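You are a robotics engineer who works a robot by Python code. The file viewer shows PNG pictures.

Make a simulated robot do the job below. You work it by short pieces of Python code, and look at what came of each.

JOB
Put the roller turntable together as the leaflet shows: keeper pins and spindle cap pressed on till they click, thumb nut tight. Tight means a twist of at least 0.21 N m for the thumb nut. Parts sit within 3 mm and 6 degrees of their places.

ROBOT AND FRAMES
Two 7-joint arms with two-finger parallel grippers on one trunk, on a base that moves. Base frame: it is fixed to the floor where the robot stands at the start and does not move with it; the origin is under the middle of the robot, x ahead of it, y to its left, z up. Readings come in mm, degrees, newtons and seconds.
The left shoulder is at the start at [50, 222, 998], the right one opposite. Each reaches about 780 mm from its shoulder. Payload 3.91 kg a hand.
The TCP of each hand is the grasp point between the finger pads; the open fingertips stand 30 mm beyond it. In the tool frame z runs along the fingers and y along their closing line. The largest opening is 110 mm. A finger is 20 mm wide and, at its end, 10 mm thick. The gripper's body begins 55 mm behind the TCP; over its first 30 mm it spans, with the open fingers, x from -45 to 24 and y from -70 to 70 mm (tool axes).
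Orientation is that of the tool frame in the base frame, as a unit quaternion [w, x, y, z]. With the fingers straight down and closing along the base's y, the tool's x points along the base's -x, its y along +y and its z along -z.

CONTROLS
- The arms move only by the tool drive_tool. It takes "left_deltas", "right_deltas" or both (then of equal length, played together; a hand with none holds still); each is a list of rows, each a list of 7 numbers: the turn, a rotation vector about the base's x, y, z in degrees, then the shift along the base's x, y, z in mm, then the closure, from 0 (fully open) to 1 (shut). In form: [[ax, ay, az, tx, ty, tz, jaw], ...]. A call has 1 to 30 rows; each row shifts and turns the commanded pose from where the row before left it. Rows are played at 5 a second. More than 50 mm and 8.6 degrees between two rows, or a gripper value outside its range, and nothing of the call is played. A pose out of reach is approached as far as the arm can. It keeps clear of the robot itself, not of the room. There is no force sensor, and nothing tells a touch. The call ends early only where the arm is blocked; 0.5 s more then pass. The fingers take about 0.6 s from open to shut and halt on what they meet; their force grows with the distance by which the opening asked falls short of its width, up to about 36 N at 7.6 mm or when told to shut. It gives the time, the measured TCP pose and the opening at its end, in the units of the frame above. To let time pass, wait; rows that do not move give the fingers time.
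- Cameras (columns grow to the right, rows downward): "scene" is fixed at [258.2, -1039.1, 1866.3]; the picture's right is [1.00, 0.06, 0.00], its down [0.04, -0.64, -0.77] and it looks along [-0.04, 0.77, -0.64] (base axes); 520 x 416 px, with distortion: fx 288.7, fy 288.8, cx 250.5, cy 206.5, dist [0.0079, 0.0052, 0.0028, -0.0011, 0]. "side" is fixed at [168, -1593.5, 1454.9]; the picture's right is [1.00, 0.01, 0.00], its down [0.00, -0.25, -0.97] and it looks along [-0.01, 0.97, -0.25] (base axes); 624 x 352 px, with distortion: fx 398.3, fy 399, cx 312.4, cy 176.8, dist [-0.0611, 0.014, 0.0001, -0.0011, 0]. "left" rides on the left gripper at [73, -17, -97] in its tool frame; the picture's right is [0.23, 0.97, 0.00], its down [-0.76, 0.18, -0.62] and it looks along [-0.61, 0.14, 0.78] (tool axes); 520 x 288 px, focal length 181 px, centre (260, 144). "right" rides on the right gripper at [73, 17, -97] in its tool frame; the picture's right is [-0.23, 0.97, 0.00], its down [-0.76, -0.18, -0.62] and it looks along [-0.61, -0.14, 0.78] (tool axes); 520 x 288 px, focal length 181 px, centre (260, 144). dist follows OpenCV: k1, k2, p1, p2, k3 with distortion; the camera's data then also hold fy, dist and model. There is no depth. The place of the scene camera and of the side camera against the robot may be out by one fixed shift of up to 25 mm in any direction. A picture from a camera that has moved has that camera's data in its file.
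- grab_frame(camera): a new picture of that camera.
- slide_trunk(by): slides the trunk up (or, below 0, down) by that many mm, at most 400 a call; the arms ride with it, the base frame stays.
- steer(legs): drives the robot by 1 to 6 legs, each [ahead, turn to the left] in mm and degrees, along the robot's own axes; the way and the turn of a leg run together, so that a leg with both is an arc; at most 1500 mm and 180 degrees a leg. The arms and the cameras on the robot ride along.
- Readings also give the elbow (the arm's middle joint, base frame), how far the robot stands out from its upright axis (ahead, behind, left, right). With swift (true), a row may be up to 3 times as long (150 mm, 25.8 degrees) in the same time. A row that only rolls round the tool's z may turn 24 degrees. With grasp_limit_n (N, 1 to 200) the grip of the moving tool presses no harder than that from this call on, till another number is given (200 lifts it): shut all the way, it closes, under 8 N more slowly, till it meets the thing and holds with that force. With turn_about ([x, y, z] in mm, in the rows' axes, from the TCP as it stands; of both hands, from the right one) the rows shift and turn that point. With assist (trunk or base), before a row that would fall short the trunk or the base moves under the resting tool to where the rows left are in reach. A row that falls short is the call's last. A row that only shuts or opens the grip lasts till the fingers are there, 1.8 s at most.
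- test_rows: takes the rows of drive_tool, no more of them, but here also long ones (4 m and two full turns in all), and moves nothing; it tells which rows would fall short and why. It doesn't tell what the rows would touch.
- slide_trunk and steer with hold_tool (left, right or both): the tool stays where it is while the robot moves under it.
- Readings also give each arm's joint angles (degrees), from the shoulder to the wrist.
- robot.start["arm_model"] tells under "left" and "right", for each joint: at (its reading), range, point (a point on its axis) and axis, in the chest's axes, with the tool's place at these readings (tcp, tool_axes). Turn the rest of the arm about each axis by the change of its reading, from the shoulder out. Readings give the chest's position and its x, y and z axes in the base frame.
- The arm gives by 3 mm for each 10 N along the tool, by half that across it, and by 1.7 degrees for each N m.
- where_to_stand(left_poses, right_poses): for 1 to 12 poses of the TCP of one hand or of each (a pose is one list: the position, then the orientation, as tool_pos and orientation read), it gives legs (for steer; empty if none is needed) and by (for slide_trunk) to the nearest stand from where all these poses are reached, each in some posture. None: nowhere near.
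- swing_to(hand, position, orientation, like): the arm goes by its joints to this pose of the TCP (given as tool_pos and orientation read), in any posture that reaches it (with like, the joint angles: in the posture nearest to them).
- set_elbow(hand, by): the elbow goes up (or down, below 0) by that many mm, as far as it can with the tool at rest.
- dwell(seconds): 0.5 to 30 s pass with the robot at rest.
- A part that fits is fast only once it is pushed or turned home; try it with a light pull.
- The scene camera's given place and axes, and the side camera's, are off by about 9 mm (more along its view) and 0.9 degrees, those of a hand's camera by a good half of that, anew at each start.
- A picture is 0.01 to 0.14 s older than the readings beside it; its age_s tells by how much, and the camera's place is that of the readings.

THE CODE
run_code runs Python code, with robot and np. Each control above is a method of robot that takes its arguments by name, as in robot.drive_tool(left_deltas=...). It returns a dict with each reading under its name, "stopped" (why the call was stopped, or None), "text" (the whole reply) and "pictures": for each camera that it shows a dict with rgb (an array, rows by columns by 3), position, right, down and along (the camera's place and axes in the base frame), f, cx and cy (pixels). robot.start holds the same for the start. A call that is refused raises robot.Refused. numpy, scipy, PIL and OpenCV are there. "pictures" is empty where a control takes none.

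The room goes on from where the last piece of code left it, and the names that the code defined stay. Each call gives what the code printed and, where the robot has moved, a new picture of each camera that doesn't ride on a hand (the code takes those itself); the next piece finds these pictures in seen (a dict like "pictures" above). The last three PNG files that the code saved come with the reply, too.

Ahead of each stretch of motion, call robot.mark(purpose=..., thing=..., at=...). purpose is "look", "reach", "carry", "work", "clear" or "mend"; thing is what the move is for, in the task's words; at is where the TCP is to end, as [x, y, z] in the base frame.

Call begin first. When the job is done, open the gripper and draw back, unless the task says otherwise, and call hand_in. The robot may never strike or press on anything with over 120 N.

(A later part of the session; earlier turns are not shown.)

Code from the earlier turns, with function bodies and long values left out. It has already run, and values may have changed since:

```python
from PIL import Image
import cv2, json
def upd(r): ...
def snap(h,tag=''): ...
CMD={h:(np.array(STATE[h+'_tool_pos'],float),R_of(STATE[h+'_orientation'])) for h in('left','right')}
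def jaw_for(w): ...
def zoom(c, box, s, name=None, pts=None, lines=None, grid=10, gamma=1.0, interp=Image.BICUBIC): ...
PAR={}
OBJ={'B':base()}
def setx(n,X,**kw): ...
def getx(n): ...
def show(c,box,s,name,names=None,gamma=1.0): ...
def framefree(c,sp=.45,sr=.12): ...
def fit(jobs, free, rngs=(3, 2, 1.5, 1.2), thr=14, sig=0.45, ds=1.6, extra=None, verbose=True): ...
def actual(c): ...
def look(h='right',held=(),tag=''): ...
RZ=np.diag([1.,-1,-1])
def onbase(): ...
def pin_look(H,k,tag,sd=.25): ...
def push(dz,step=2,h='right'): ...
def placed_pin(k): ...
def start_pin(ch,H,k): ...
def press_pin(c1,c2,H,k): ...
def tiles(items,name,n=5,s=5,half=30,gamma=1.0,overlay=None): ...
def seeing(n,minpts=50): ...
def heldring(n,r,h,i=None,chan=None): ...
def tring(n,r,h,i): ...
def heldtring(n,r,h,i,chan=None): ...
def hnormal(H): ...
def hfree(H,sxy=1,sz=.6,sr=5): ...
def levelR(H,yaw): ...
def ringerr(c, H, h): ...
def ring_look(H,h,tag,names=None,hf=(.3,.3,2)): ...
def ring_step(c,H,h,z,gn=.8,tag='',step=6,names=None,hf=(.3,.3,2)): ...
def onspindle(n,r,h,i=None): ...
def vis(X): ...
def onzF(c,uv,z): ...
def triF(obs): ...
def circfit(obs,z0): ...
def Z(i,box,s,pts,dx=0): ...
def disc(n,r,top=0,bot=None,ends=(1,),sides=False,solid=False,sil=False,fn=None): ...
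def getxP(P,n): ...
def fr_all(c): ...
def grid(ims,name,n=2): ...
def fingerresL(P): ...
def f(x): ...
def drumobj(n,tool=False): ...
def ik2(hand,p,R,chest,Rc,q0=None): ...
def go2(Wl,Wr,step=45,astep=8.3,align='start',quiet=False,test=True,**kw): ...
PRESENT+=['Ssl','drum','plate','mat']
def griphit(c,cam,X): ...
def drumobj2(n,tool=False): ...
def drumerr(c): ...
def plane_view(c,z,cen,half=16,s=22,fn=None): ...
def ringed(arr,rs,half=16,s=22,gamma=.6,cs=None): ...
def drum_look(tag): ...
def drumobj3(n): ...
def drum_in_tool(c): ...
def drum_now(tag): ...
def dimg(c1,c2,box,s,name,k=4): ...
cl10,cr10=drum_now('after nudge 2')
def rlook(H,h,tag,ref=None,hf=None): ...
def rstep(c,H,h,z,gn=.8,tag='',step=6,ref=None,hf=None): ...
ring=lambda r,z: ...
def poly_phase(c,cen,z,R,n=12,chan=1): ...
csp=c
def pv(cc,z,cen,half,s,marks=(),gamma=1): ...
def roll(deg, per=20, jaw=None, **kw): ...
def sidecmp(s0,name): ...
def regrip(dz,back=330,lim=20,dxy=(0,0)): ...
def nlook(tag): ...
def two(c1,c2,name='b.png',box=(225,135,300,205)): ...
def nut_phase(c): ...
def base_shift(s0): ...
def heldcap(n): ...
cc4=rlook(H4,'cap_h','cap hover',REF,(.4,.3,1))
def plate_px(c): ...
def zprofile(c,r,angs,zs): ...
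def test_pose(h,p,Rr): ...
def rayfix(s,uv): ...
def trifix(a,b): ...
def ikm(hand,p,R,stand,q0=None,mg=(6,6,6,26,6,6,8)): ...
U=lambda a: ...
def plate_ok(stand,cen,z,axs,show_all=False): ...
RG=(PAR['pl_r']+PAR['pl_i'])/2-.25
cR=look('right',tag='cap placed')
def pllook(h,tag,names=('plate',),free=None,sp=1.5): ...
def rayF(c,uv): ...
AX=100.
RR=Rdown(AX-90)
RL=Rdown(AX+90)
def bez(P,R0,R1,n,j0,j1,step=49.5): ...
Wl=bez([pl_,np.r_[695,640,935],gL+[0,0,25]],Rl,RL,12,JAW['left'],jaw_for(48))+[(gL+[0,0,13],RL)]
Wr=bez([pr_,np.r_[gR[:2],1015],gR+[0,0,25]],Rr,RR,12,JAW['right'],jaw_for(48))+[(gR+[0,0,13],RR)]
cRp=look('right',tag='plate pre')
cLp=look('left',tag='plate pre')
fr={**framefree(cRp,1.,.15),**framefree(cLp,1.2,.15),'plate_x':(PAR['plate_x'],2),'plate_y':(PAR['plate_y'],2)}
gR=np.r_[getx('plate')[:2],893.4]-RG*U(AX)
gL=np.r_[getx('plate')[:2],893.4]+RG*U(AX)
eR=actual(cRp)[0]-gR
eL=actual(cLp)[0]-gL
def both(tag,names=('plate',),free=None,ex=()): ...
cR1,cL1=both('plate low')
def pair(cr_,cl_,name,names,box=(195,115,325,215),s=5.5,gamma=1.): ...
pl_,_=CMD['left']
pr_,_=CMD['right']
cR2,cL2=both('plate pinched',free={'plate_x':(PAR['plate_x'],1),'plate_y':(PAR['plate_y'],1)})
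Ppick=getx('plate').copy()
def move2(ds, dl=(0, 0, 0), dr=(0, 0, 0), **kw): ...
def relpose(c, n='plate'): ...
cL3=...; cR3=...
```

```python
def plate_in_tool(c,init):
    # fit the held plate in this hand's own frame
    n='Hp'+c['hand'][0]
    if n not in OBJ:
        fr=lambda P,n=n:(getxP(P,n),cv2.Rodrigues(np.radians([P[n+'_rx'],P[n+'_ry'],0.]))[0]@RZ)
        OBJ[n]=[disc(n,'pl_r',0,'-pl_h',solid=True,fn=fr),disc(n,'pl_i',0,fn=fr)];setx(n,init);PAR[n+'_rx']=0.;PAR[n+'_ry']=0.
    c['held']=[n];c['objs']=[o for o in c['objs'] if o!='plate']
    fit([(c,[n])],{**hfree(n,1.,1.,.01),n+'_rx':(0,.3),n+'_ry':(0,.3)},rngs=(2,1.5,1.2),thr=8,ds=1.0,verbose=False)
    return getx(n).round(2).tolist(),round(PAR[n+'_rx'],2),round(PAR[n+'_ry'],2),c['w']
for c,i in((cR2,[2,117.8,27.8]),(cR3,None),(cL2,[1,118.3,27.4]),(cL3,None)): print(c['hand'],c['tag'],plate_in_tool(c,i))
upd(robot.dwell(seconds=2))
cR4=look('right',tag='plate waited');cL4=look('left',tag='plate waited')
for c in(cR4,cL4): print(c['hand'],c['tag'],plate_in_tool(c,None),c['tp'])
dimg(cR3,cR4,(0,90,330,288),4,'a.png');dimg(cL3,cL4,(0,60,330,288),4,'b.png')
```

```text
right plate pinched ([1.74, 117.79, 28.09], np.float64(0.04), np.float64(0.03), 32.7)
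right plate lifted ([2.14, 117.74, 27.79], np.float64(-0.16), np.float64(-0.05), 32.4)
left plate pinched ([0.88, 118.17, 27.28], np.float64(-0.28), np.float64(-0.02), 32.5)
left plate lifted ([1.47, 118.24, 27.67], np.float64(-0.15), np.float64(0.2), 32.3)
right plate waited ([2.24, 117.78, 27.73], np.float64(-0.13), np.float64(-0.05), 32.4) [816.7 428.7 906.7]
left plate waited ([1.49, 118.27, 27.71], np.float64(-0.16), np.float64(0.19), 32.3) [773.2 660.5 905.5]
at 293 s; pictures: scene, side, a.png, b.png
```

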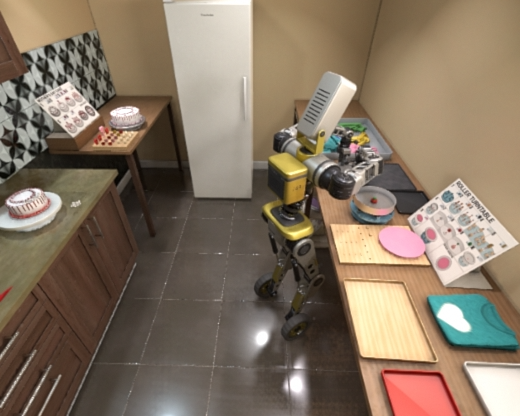

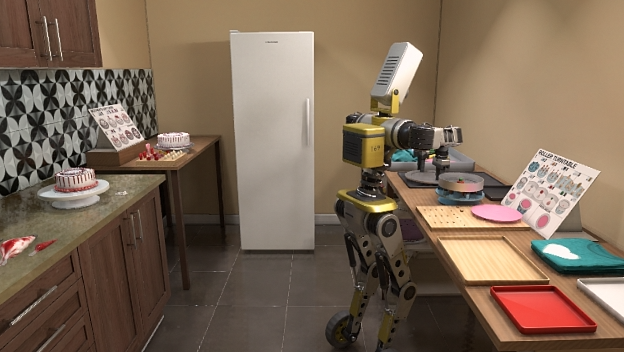

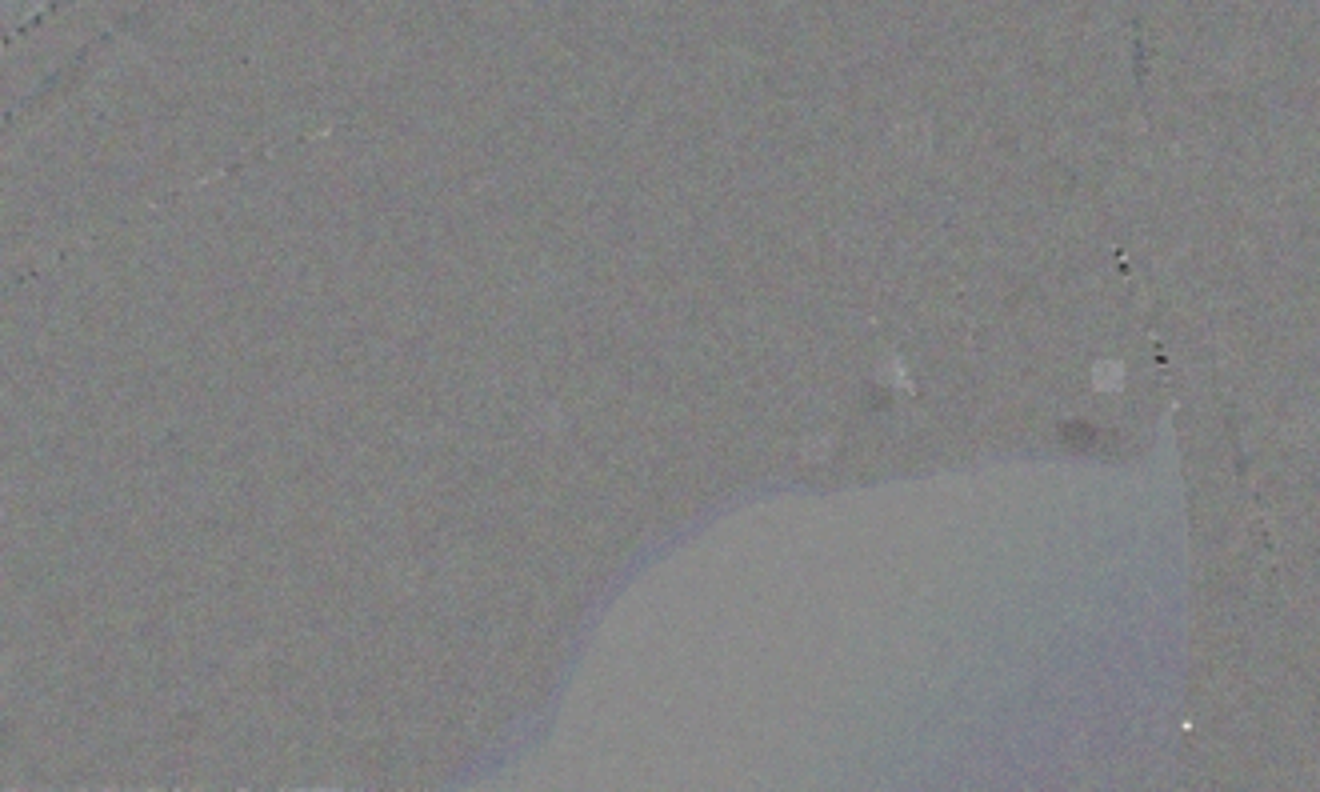

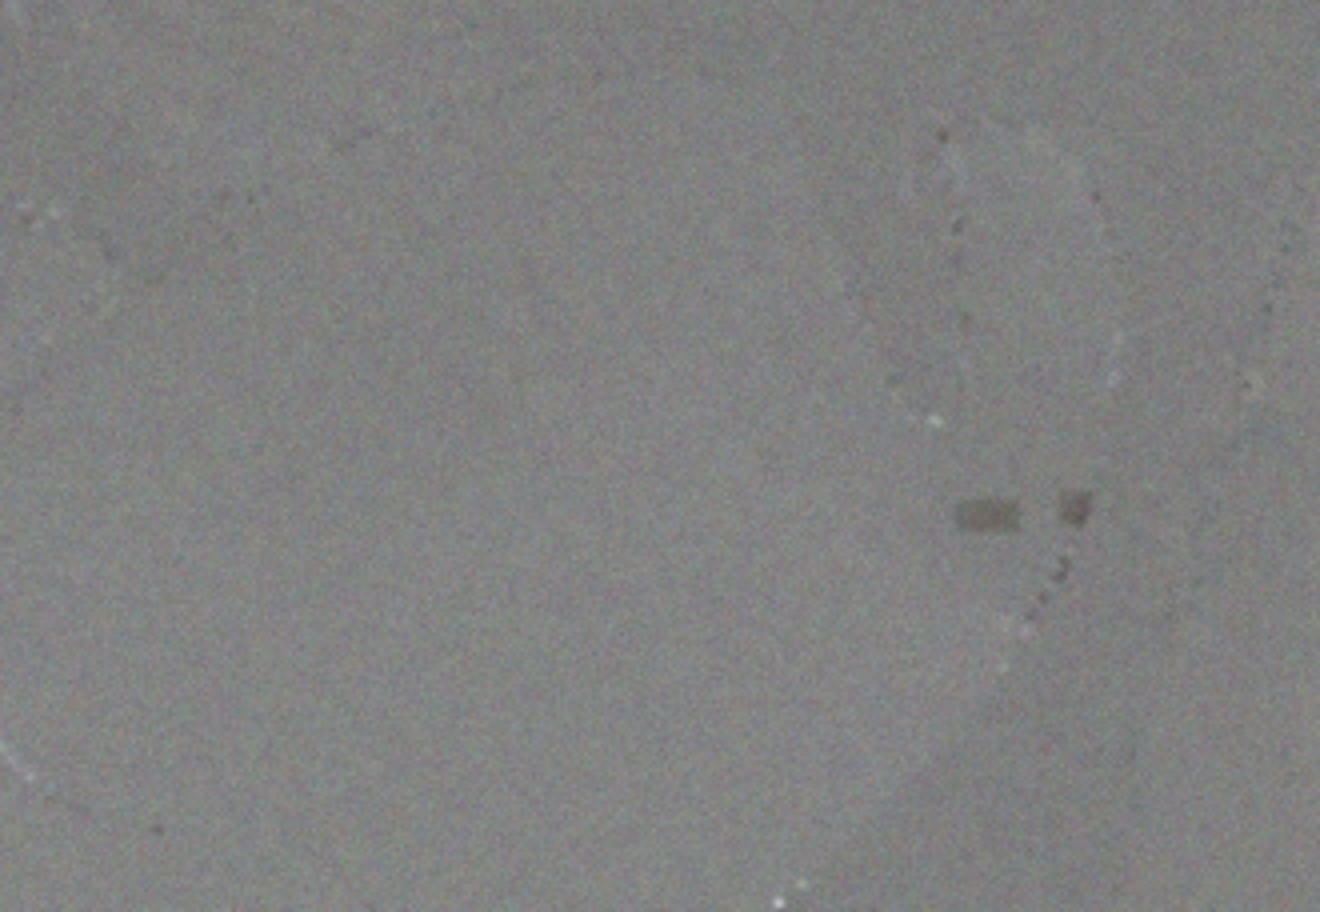

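```python
def smooth_steps(P,vmax,acc):
    P=[np.array(p,float) for p in P];t=np.linspace(0,1,200)[:,None];Q=[np.repeat(p[None],200,0) for p in P]
    while len(Q)>1: Q=[(1-t)*a+t*b for a,b in zip(Q[:-1],Q[1:])]
    pts=Q[0];s=np.r_[0,np.cumsum(np.linalg.norm(np.diff(pts,axis=0),axis=1))]
    n=2
    while True:
        k=np.arange(n);v=np.minimum(vmax,acc*(np.minimum(k,n-1-k)+.7))
        if v.sum()>=s[-1]: break
        n+=1
    S=np.r_[0,np.cumsum(v*s[-1]/v.sum())];X=np.stack([np.interp(S,s,pts[:,k]) for k in range(3)],1);return np.diff(X,axis=0)
Pnow=np.array([794.9,544.9,877.4]);Pmid=np.array([804,455,998.])
ds=smooth_steps([Pnow,Pnow+[0,-5,100],Pmid],18,5);print(len(ds))
move2(ds)
PRESENT.remove('plate')
cR5=look('right',tag='plate mid');cL5=look('left',tag='plate mid')
for c in(cR5,cL5): print(c['hand'],c['tag'],plate_in_tool(c,None),c['tp'])
show(cR5,(0,0,520,288),2.6,'a.png',names=['Hpr','drum','B','Snut','Scap'])
s=snap('side');zoom(s,(400,140,500,205),13,'b.png')
```

```text
13
t=295.8 left pos [ 783.9  570.9 1026. ] err [-0.1 -0.3 -3. ] rot [-0.02, 0.23, -0.94] w=32.3 q=[ 105.2   32.1 -113.3   69.3  -72.4   81.    12.1]
t=295.8 right pos [ 825.2  339.  1026.9] err [ 0.3 -0.2 -2.4] rot [0.02, -0.23, -0.71] w=32.4 q=[ 102.1    9.1 -103.1   77.8  -76.    81.9  -92.9]
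right plate mid ([2.18, 117.8, 28.28], np.float64(0.1), np.float64(0.13), 32.4) [ 825.2  339.  1026.9]
left plate mid ([1.64, 118.36, 27.37], np.float64(-0.23), np.float64(0.14), 32.3) [ 783.9  570.9 1026. ]
at 296 s; pictures: scene, side, a.png, b.png
```

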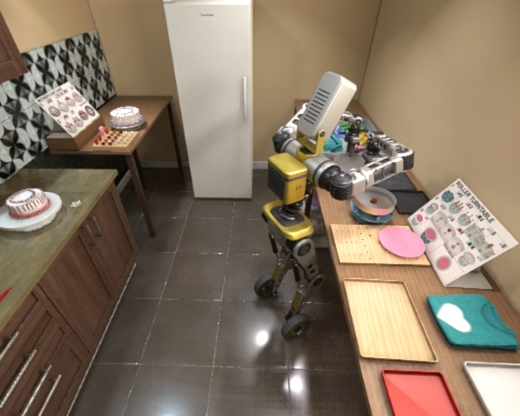

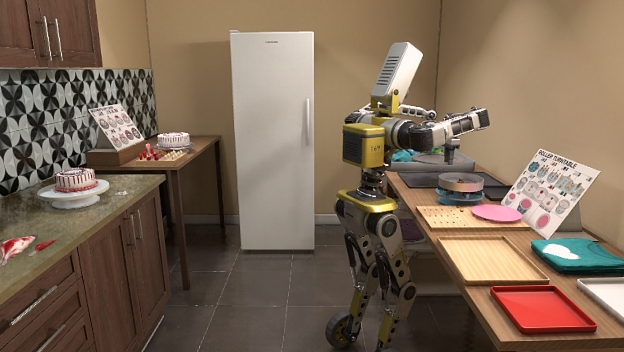

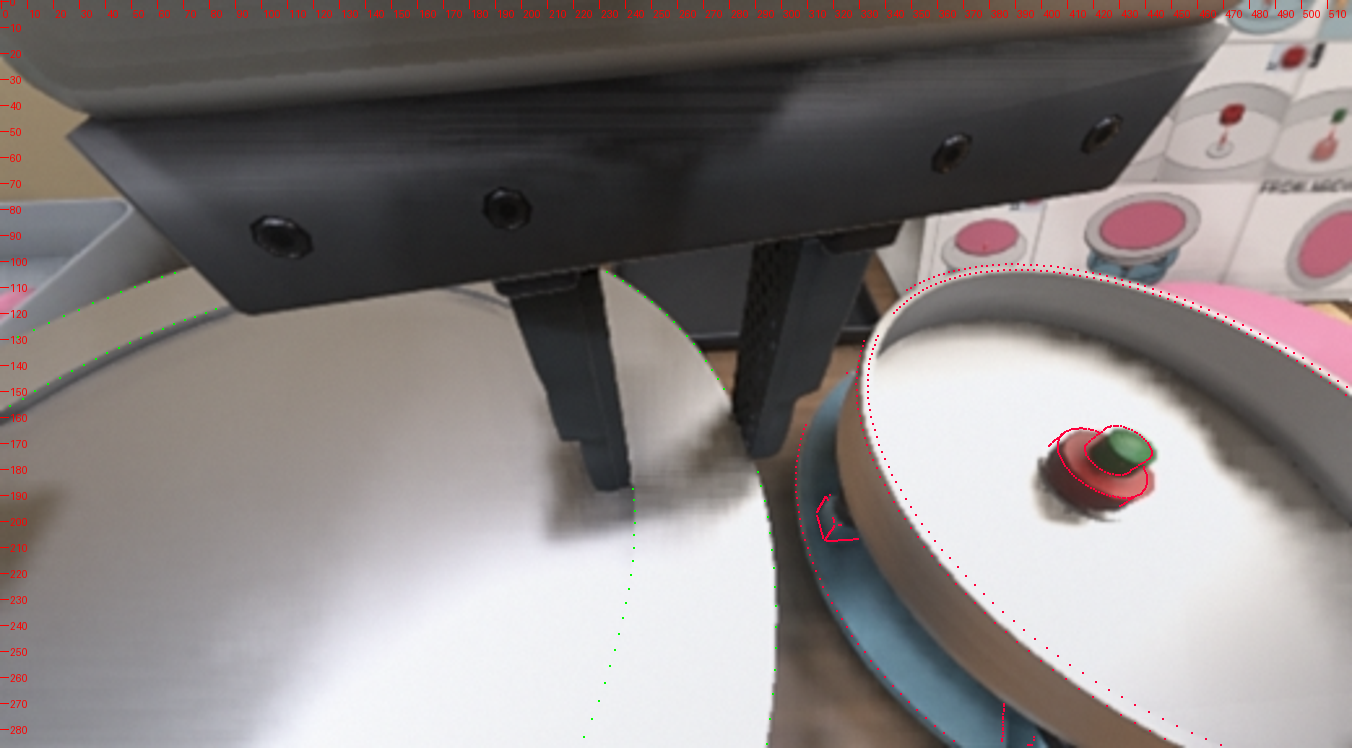

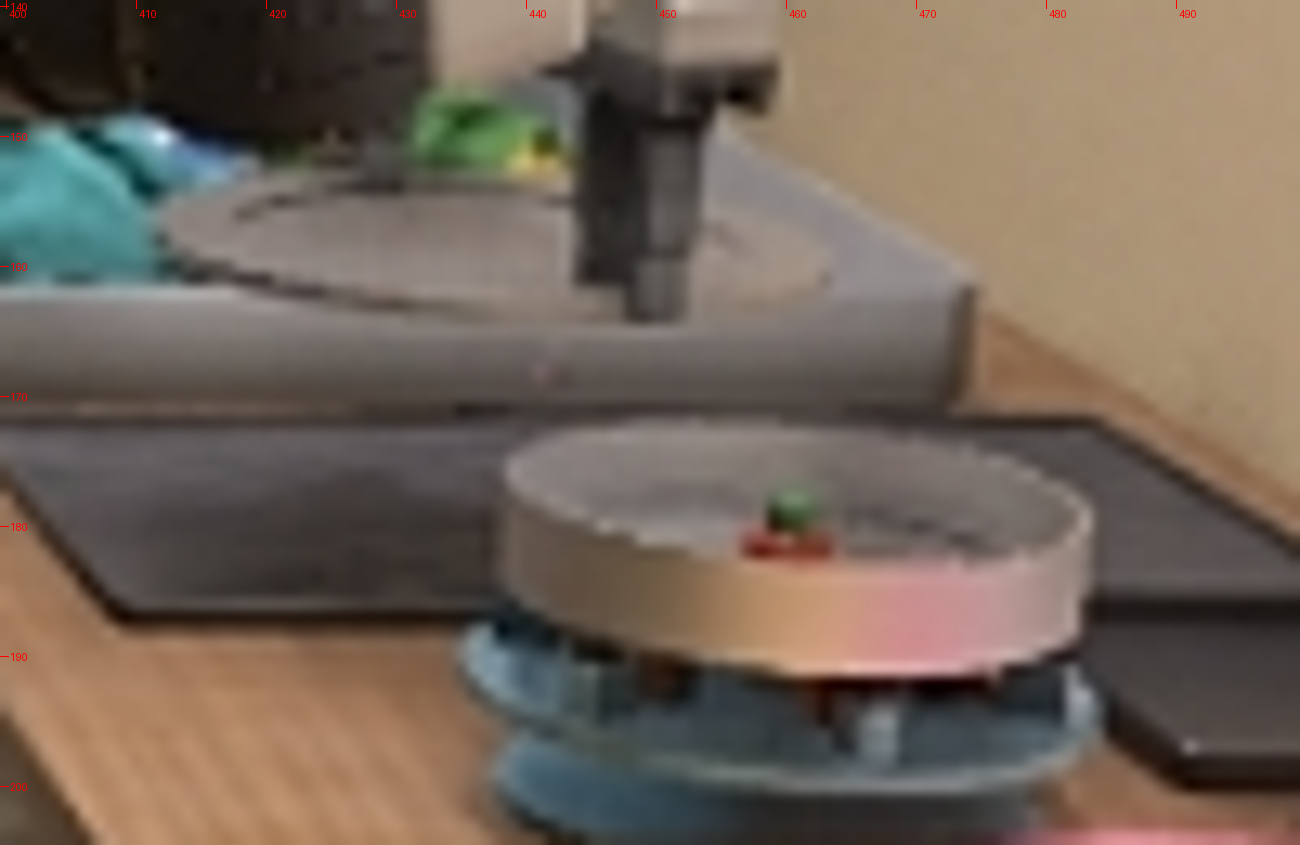

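```python
fr={**framefree(cR5,1.,.15),**framefree(cR,.8,.15),**hfree('drum',.5,.5,.1)}
SD=fit([(cR5,['B','Snut','Scap','drum','mat']),(cR,['B','Ssw','Snut','Scap','drum','mat'])],fr,rngs=(3,2,1.5,1.2),thr=10,ds=1.0)
print(getx('drum').round(2).tolist(),[round(PAR['f%d_%d'%(cR5['id'],k)],2) for k in range(6)])
def plate_world(cr_,cl_):
    out=[]
    for c in(cr_,cl_):
        pa,Ra=actual(c);out.append(pa+Ra.apply(getx('Hp'+c['hand'][0])))
    return out
for k in range(6): PAR['f%d_%d'%(cL5['id'],k)]=0.
pw=plate_world(cR5,cL5);print(pw,actual(cR5)[0]-cR5['cmd'][0],actual(cL5)[0]-cL5['cmd'][0])
Pnow=pw[0];Pt=np.r_[getx('drum')[:2],995.]
ds=smooth_steps([Pnow,(Pnow+Pt)/2+[0,0,6],Pt],24,5);print(len(ds))
move2(ds)
cR6=look('right',tag='plate hover');cL6=look('left',tag='plate hover')
for c in(cR6,cL6): print(c['hand'],c['tag'],plate_in_tool(c,None),c['tp'])
fit([(cR6,['mat'])],framefree(cR6,.8,.13),rngs=(3,2,1.5,1.2),thr=10,ds=1.0)
for k in range(6): PAR['f%d_%d'%(cL6['id'],k)]=0.
print([p-getx('drum') for p in plate_world(cR6,cL6)],[round(PAR['f%d_%d'%(cR6['id'],k)],2) for k in range(6)])
show(cR6,(0,0,520,288),2.6,'a.png',names=['Hpr','mat','B']);show(cL6,(0,0,520,288),2.6,'b.png',names=['Hpl','B'])
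s=snap('side');zoom(s,(415,150,515,210),13,'c.png')
```

```text
n 1020 med 0.19
[833.12, 169.65, 967.92] [np.float64(0.74), np.float64(1.39), np.float64(0.07), np.float64(0.04), np.float64(-0.01), np.float64(0.19)]
[array([803.5, 456.1, 999. ]), array([803.7, 454.1, 997.9])] [ 0.2  1.1 -2. ] [-0.4 -0.5 -3.7]
17
t=299.6 left pos [ 811.9  283.4 1022.5] err [-1.7 -1.4 -2.5] rot [0.22, 0.13, -0.94] w=32.3 q=[ 106.5    4.3 -108.1   82.8  -71.1   76.3   52.5]
t=299.6 right pos [ 855.1   52.3 1024.7] err [ 0.5 -0.5 -0.7] rot [0.23, 0.02, -0.48] w=32.4 q=[ 108.7   66.7 -107.7  124.5  -84.3   85.3 -102.8]
right plate hover ([2.07, 117.7, 29.38], np.float64(0.27), np.float64(0.22), 32.4) [ 855.1   52.3 1024.7]
left plate hover ([1.63, 118.33, 26.63], np.float64(-0.52), np.float64(-0.15), 32.3) [ 811.9  283.4 1022.5]
n 192 med 0.1
[array([-0.3, -1.4, 27.3]), array([-0.8, -2.7, 26.9])] [np.float64(-0.22), np.float64(0.11), np.float64(-0.29), np.float64(0.02), np.float64(0.01), np.float64(-0.01)]
at 300 s; pictures: scene, side, a.png, b.png, c.png
```

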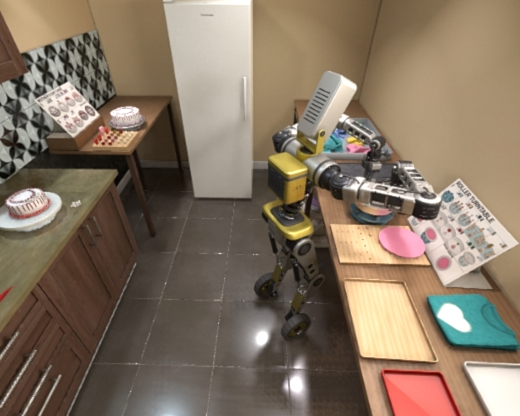

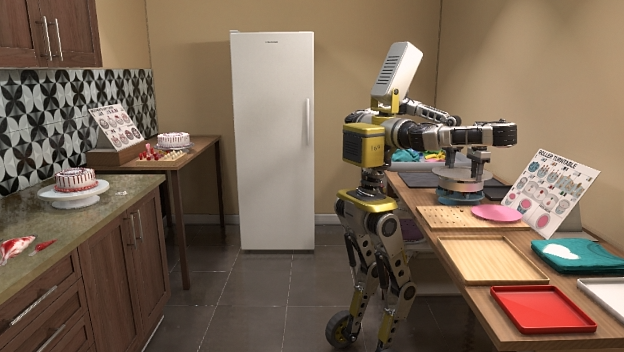

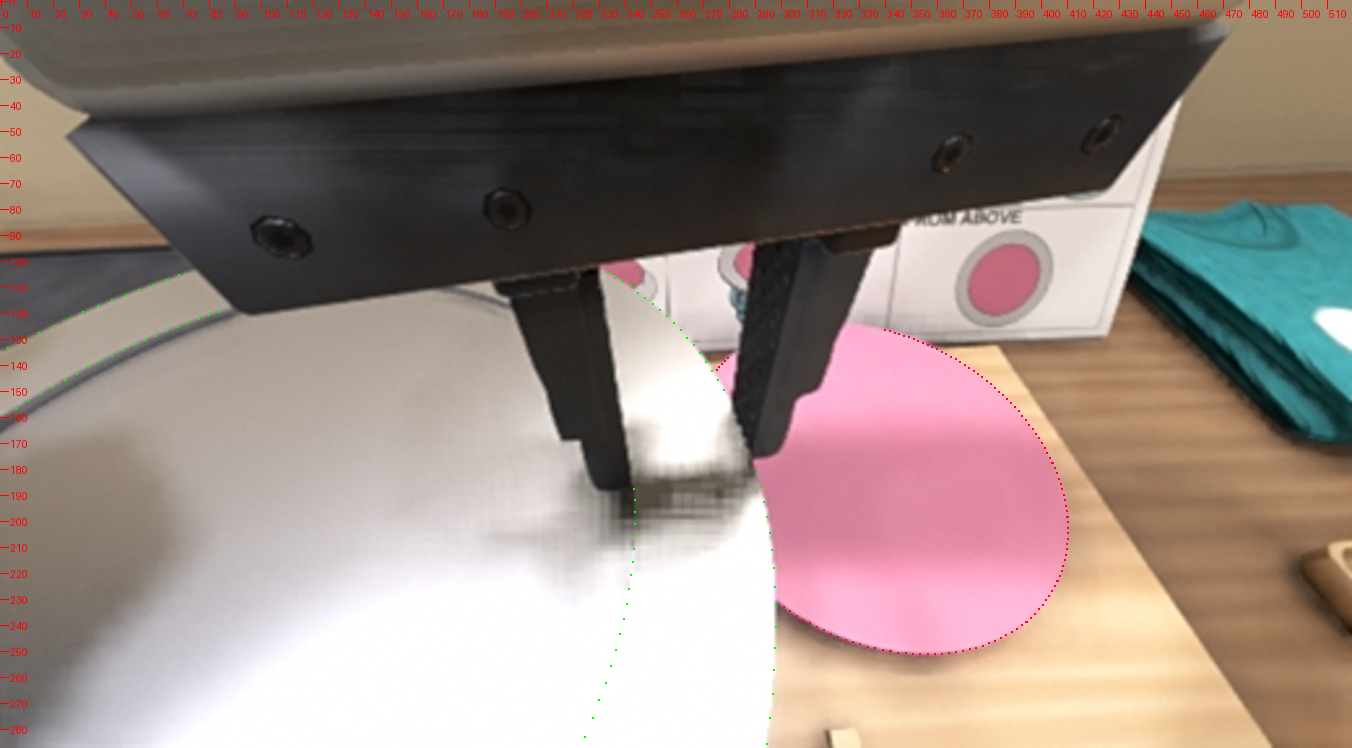

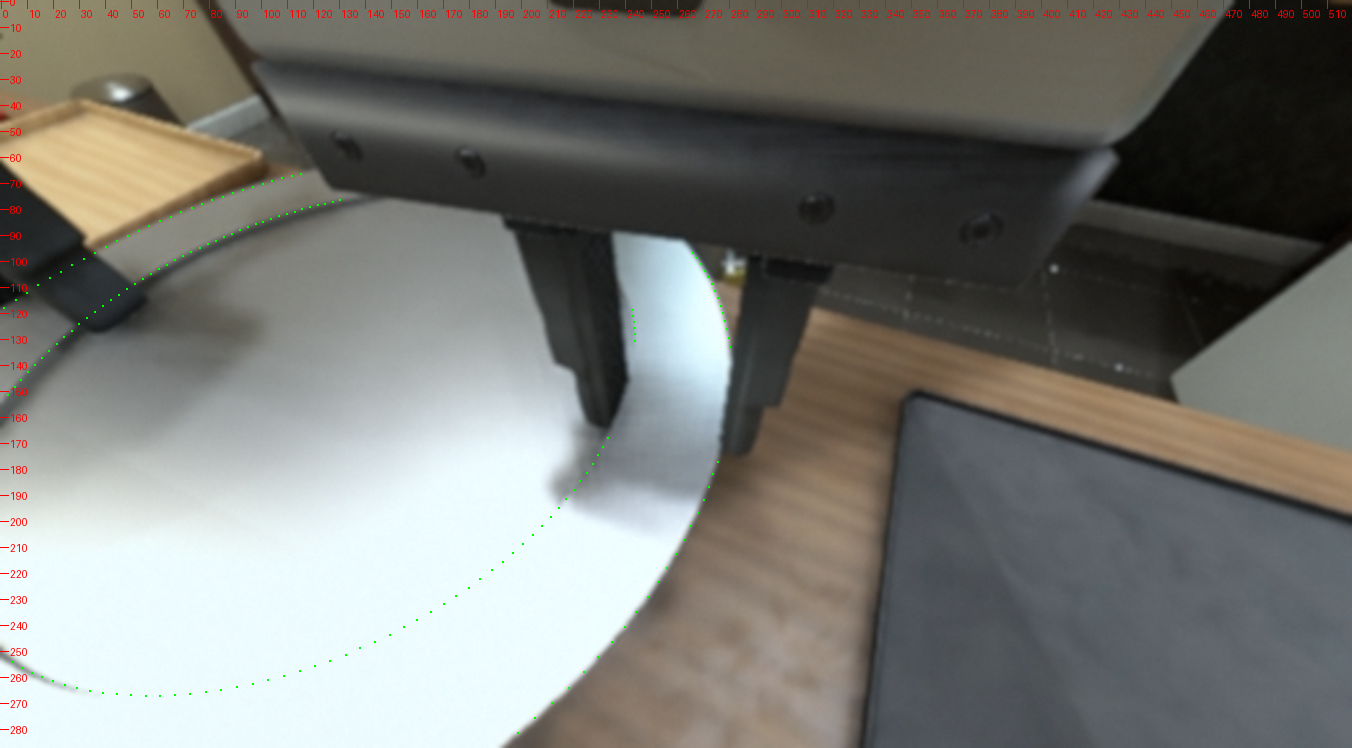

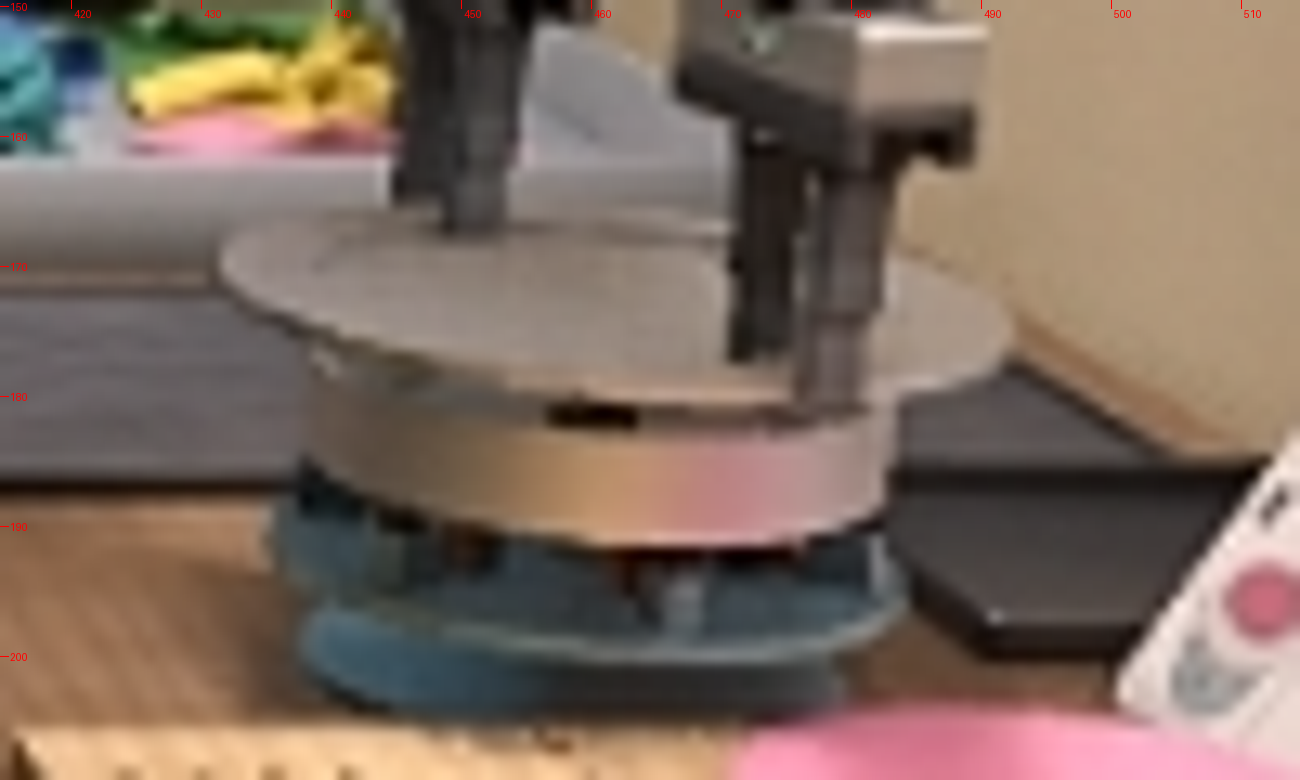

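```python
class Seg:
    solid=False;wt=1.
    def __init__(s,fn): s.fn=fn
    def spec(s,P,cam,ds):
        a,b=s.fn(P);L=np.linalg.norm(a-b);dist=np.linalg.norm((a+b)/2-cam);n=max(3,int(L/(ds*2*dist/181)));t=np.linspace(0.02,.98,n)[:,None];return t,t+.001
    def pts(s,P,A):
        a,b=s.fn(P);return a+A*(b-a)
    def hit(s,P,cam,X,m=0): return np.zeros(len(X),bool)
def onz(c,uv,z):
    o,d=rayF(c,np.array(uv,float));return o+d*(z-o[2])/d[2]
print('board corner',onz(cR6,(384,133),867.1),onz(cR6,(488,287),867.1),onz(cR6,(350,133.5),867.1),'leaflet',onz(cR6,(427,128.5),850),onz(cR6,(350,130.5),850),onz(cR6,(275,135),850))
print('block',[onz(cR6,q,875).round(1).tolist() for q in((320,280.5),(329.5,280.5))])
PAR.update(bd_y0=-185.,bd_y1=-185.,bd_z=867.1,bf_x0=1000.,bf_x1=1000.,lf_x0=1030.,lf_x1=1030.,lf_z=852.)
a,b=onz(cR6,(384,133),867.1),onz(cR6,(488,287),867.1);PAR['bd_y1']=a[1];PAR['bd_y0']=b[1];PAR['bf_x0']=PAR['bf_x1']=a[0];XB=a[0]-6
l=onz(cR6,(427,128.5),852);l2=onz(cR6,(350,130.5),852);PAR['lf_x0']=l[0];PAR['lf_x1']=l2[0];YL0,YL1=l[1]+5,l2[1]
OBJ['lines']=[Seg(lambda P:(np.array([800,P['bd_y0'],P['bd_z']]),np.array([XB,P['bd_y1'],P['bd_z']]))),Seg(lambda P:(np.array([P['bf_x0'],-180,P['bd_z']]),np.array([P['bf_x1'],-120,P['bd_z']]))),Seg(lambda P:(np.array([P['lf_x0'],YL0,P['lf_z']]),np.array([P['lf_x1'],YL1,P['lf_z']])))]
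FS=[(cR,['B','Ssw','Snut','Scap','drum','mat','lines']),(csp,['B','Ssw','drum','mat','nut','cap','lines']),(cr10,['drum','mat','nut','lines']),(cc4,['B','Ssw','Snut','drum','mat','lines']),(cR6,['mat','lines'])]
fr={k:(PAR[k],3) for k in('bd_y0','bd_y1','bf_x0','bf_x1','lf_x0','lf_x1','lf_z')};fr['bd_z']=(867.1,1)
for c,_ in FS: fr.update(framefree(c,.7,.13))
fr.update(hfree('drum',.5,.5,.1));fr.update({'mat_x':(PAR['mat_x'],.5),'mat_y':(PAR['mat_y'],.5)})
SD=fit(FS,fr,rngs=(3,2,1.5,1.2),thr=10,ds=1.0)
print({k:round(float(PAR[k]),2) for k in fr if not k.startswith('f')})
print([p-getx('drum') for p in plate_world(cR6,cL6)],[(round(float(PAR['f%d_%d'%(cR6['id'],k)]),2),round(float(SD['f%d_%d'%(cR6['id'],k)]),2)) for k in range(6)])
show(cR6,(260,90,520,288),4,'a.png',names=['Hpr','mat','lines']);show(cR,(260,60,520,288),4,'b.png',names=['drum','mat','lines'])
```

```text
board corner [ 990.1 -177.4  867.1] [ 769.2 -183.   867.1] [ 993.4 -116.   867.1] leaflet [1009.7 -282.5  850. ] [1015.4 -130.5  850. ] [1014.4   16.1  850. ]
block [[787.0, -4.1, 875.0], [786.3, -14.1, 875.0]]
n 2535 med 0.1
{'bd_y0': -183.21, 'bd_y1': -182.0, 'bf_x0': 992.79, 'bf_x1': 992.5, 'lf_x0': 1008.47, 'lf_x1': 1011.62, 'lf_z': 852.88, 'bd_z': 867.3, 'drum_x': 832.88, 'drum_y': 170.04, 'drum_z': 968.28, 'drum_rx': -0.0, 'drum_ry': -0.03, 'mat_x': 909.75, 'mat_y': -56.39}
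[array([ 0.2, -1.9, 27. ]), array([-0.6, -3.1, 26.6])] [(0.01, 0.31), (0.01, 0.39), (-0.33, 0.47), (0.07, 0.09), (-0.02, 0.1), (-0.02, 0.1)]
at 300 s; pictures: a.png, b.png
```

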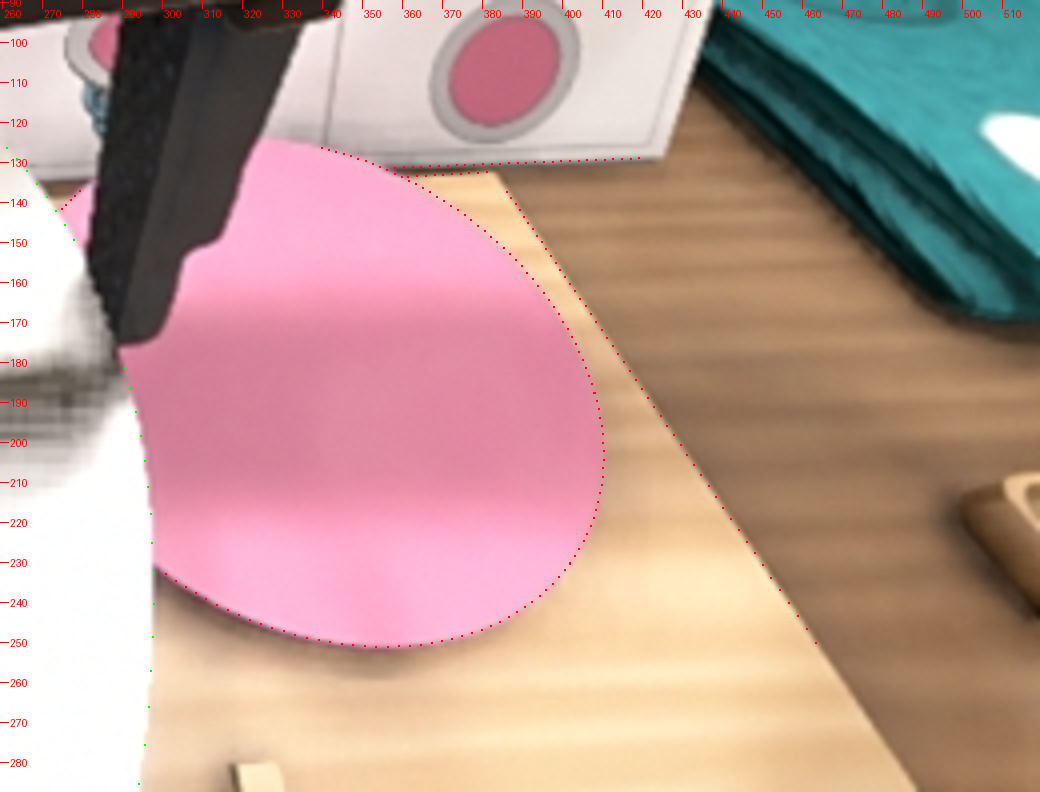

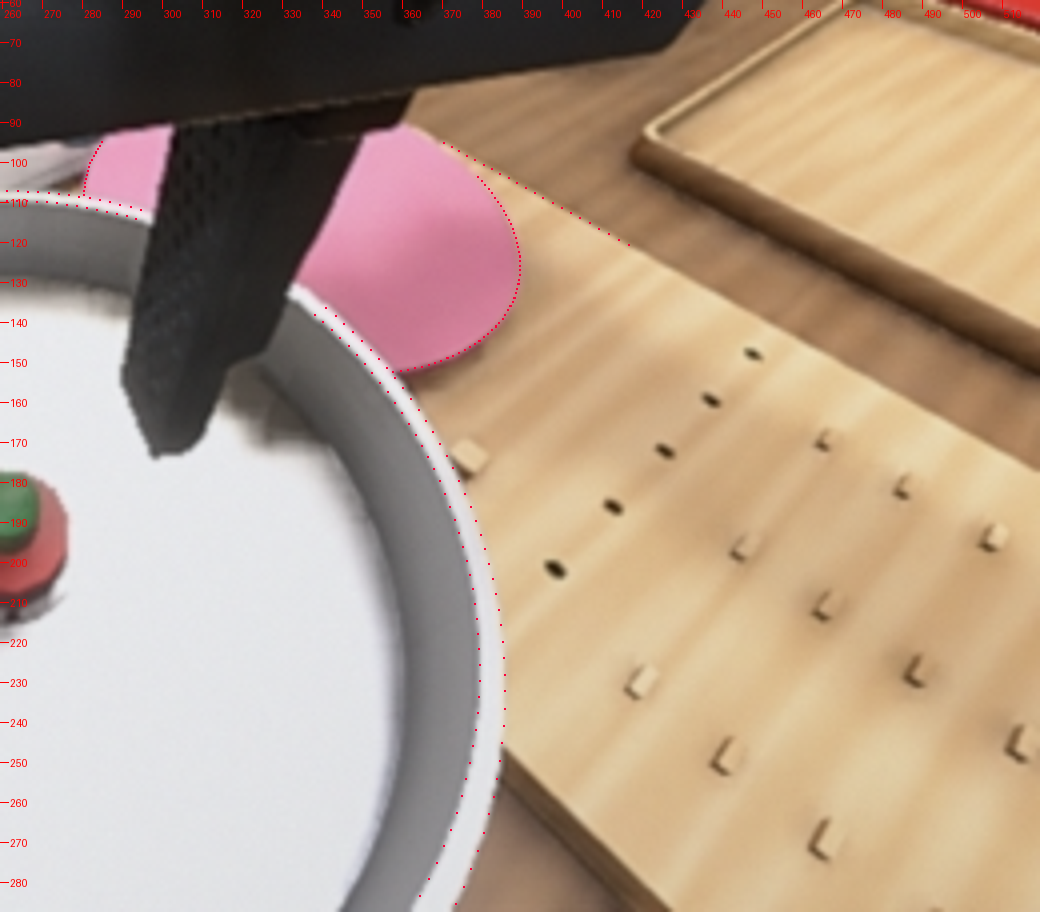

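```python
def plook(tag):
    cr_=look('right',tag=tag);cl_=look('left',tag=tag)
    hr=plate_in_tool(cr_,None);hl=plate_in_tool(cl_,None)
    fit([(cr_,['mat','lines'])],framefree(cr_,.8,.13),rngs=(3,2,1.5,1.2),thr=10,ds=1.0,verbose=False)
    for k in range(6): PAR['f%d_%d'%(cl_['id'],k)]=0.
    pw=plate_world(cr_,cl_);e=[np.r_[(p-getx('drum'))[:2],p[2]].round(2) for p in pw]
    print(tag,'R',e[0].tolist(),'L',e[1].tolist(),'held',hr,hl);print('    act R',actual(cr_)[0].round(2).tolist(),(actual(cr_)[0]-cr_['cmd'][0]).round(2).tolist(),'L',actual(cl_)[0].round(2).tolist(),(actual(cl_)[0]-cl_['cmd'][0]).round(2).tolist())
    return cr_,cl_,e
move2([[-.1,1.0,-2],[0,.9,-3.5],[0,0,-3],[0,0,-1.5]],dl=(0,0,.7),dr=(0,0,-.9),quiet=True)
cR7,cL7,e=plook('plate low')
s=snap('side');zoom(s,(415,150,515,210),13,'c.png')
```

```text
plate low R [0.95, 0.58, 983.96] L [0.68, -0.89, 984.7] held ([1.77, 117.58, 29.72], np.float64(0.34), np.float64(0.06), 32.6) ([1.64, 118.38, 27.47], np.float64(-0.17), np.float64(0.22), 32.3)
    act R [855.0, 54.75, 1012.9] [0.52, 0.1, -1.56] L [813.41, 285.65, 1012.82] [-0.14, -1.01, -2.89]
at 301 s; pictures: scene, side, c.png
```

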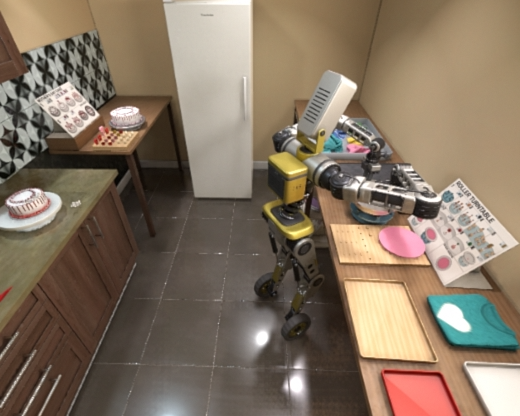

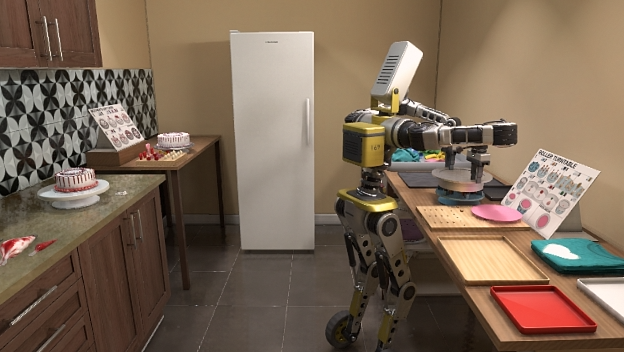

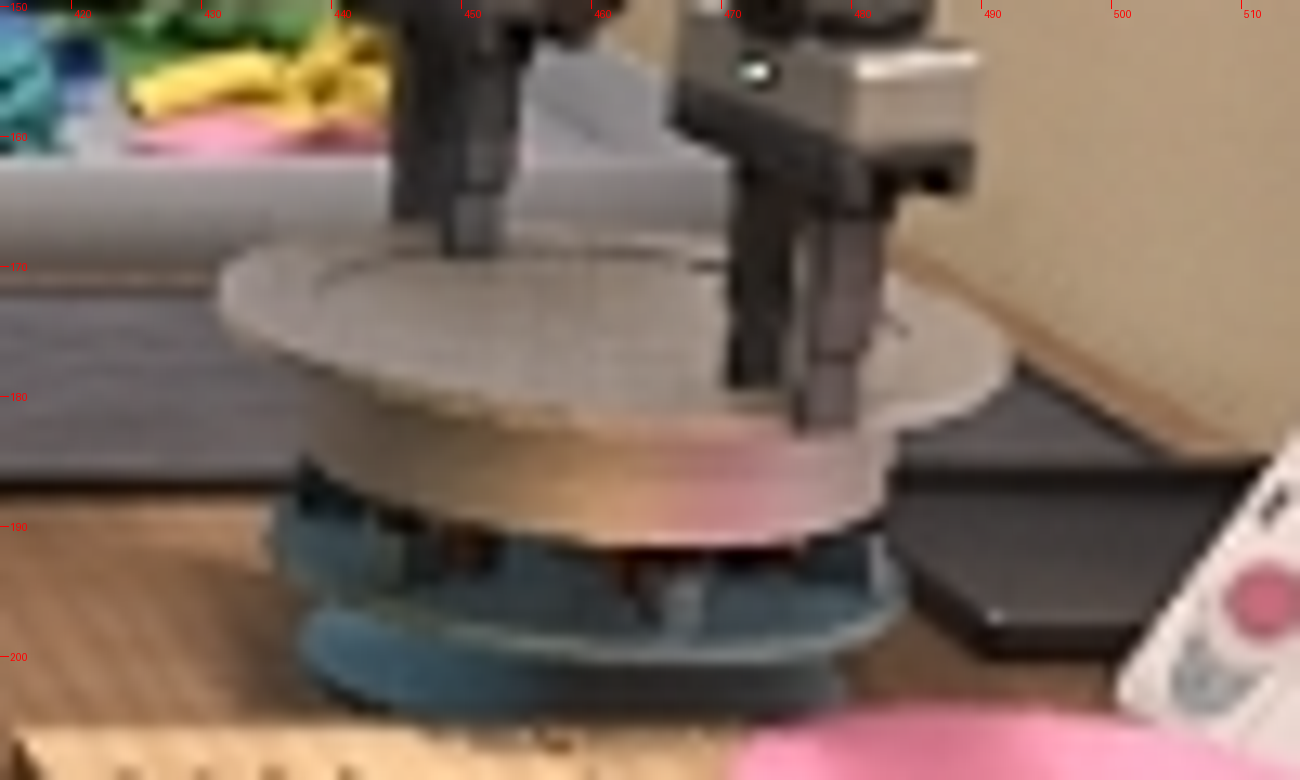

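```python
move2([[-.75,-.45,-.4],[0,0,-1.5],[0,0,-1.6],[0,0,-1.6]],quiet=True)
cR8,cL8,e=plook('plate in')
```

```text
plate in R [0.17, -0.22, 978.36] L [-0.37, -0.27, 980.12] held ([1.62, 117.48, 29.87], np.float64(0.28), np.float64(0.04), 32.6) ([1.65, 118.38, 27.6], np.float64(-0.11), np.float64(0.32), 32.3)
    act R [854.03, 54.05, 1007.56] [0.3, -0.15, -1.8] L [812.49, 286.29, 1008.39] [-0.31, 0.07, -2.22]
at 302 s; pictures: scene, side
```

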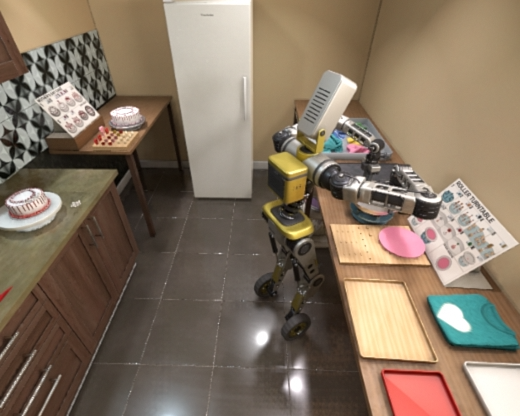

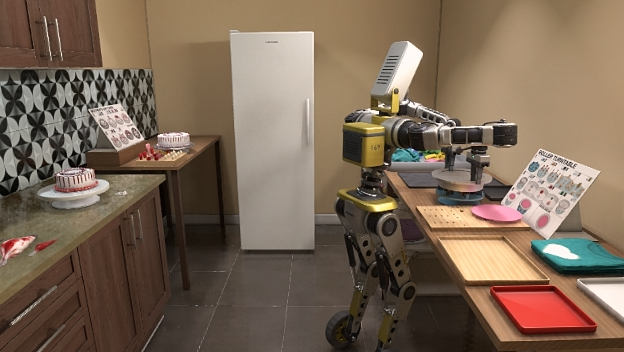

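```python
move2([[0,0,-1.6],[0,0,-1.6],[0,0,-1.6],[0,0,-1.4]],dl=(0,0,-.4),quiet=True)
cR9,cL9,e=plook('plate down')
s=snap('side');zoom(s,(415,150,515,210),13,'c.png')
```

```text
plate down R [-0.17, -0.32, 973.41] L [-1.69, -1.64, 974.54] held ([1.61, 117.44, 29.94], np.float64(0.23), np.float64(0.04), 32.6) ([1.67, 118.38, 27.57], np.float64(-0.14), np.float64(0.26), 32.3)
    act R [853.95, 54.09, 1002.89] [0.22, -0.11, -0.28] L [810.81, 284.91, 1002.6] [-1.99, -1.31, -1.41]
at 303 s; pictures: scene, side, c.png
```

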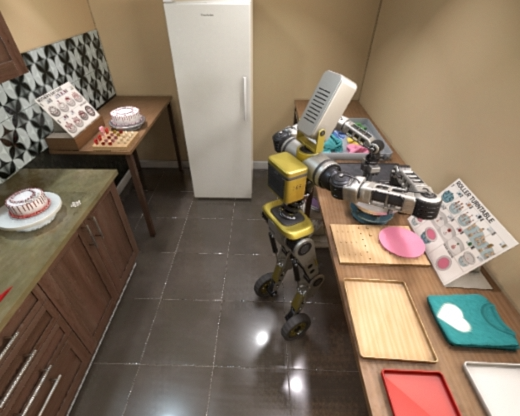

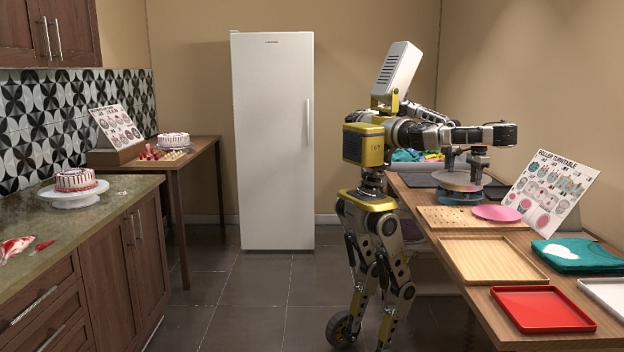

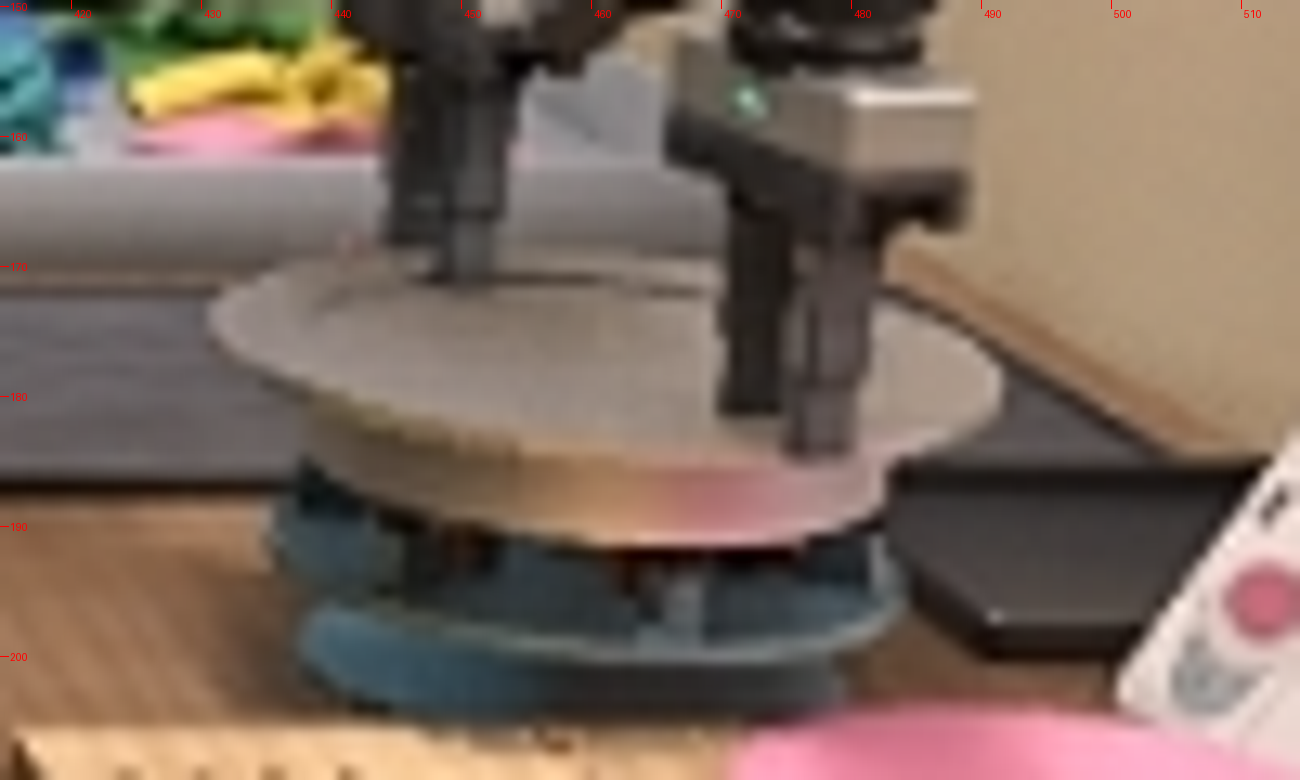

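```python
move2([[0,0,-1.3]],dl=(0,0,-.3),quiet=True)
cR10,cL10,e=plook('plate rests')
pl_,Rl=CMD['left'];pr_,Rr=CMD['right']
if abs(e[0][2]-973.4)<.7:
    robot.mark(purpose='clear',thing='plate',at=(pr_+[0,0,28]).round(1).tolist())
    go2([(pl_,Rl,jaw_for(46)),(None,None,None),(pl_+[0,0,8],Rl,None),(pl_+[0,0,28],Rl,None,25)],[(pr_,Rr,jaw_for(46)),(None,None,None),(pr_+[0,0,8],Rr,None),(pr_+[0,0,28],Rr,None,25)])
    setx('plate',np.r_[getx('drum')[:2],973.8]);PAR['plate_rx']=0.;PAR['plate_ry']=0.
    OBJ['plate']=[disc('plate','pl_r',0,'-pl_h',solid=True),disc('plate','pl_i',0)];PRESENT.append('plate')
    cR11=look('right',tag='plate placed');cL11=look('left',tag='plate placed')
    SD=fit([(cR11,['plate','mat','lines']),(cL11,['plate'])],{**framefree(cR11,.8,.13),**framefree(cL11,1,.15),**hfree('plate',1,2,1)},rngs=(3,2,1.5,1.2),thr=8,ds=1.0)
    print({k:(round(float(PAR[k]),2),round(float(SD[k]),2)) for k in hfree('plate')})
    show(cR11,(0,0,520,288),2.6,'a.png',names=['plate','mat','lines'])
```

```text
plate rests R [-0.09, -0.41, 972.93] L [-1.6, -1.55, 974.31] held ([1.58, 117.39, 30.0], np.float64(0.27), np.float64(0.06), 32.6) ([1.7, 118.34, 27.43], np.float64(-0.19), np.float64(0.2), 32.3)
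    act R [853.84, 54.06, 1002.65] [0.11, -0.14, 0.79] L [811.04, 285.0, 1002.18] [-1.76, -1.21, -0.23]
t=304.9 left pos [ 810.3  286.7 1029.9] err [-2.5  0.5 -0.5] rot [0.1, 0.12, 0.21] w=46.4 q=[ 107.     5.  -107.7   83.3  -70.9   76.9   53.5]
t=304.9 right pos [ 853.5   53.7 1028.9] err [-0.2 -0.5 -1. ] rot [0.1, 0.12, -0.02] w=46.6 q=[ 109.3   66.4 -107.9  124.6  -83.7   85.5 -103.2]
n 651 med 0.1
{'plate_x': (831.84, 0.45), 'plate_y': (171.53, 0.28), 'plate_z': (974.55, 0.53), 'plate_rx': (0.23, 0.13), 'plate_ry': (0.01, 0.16)}
at 305 s; pictures: scene, side, a.png
```

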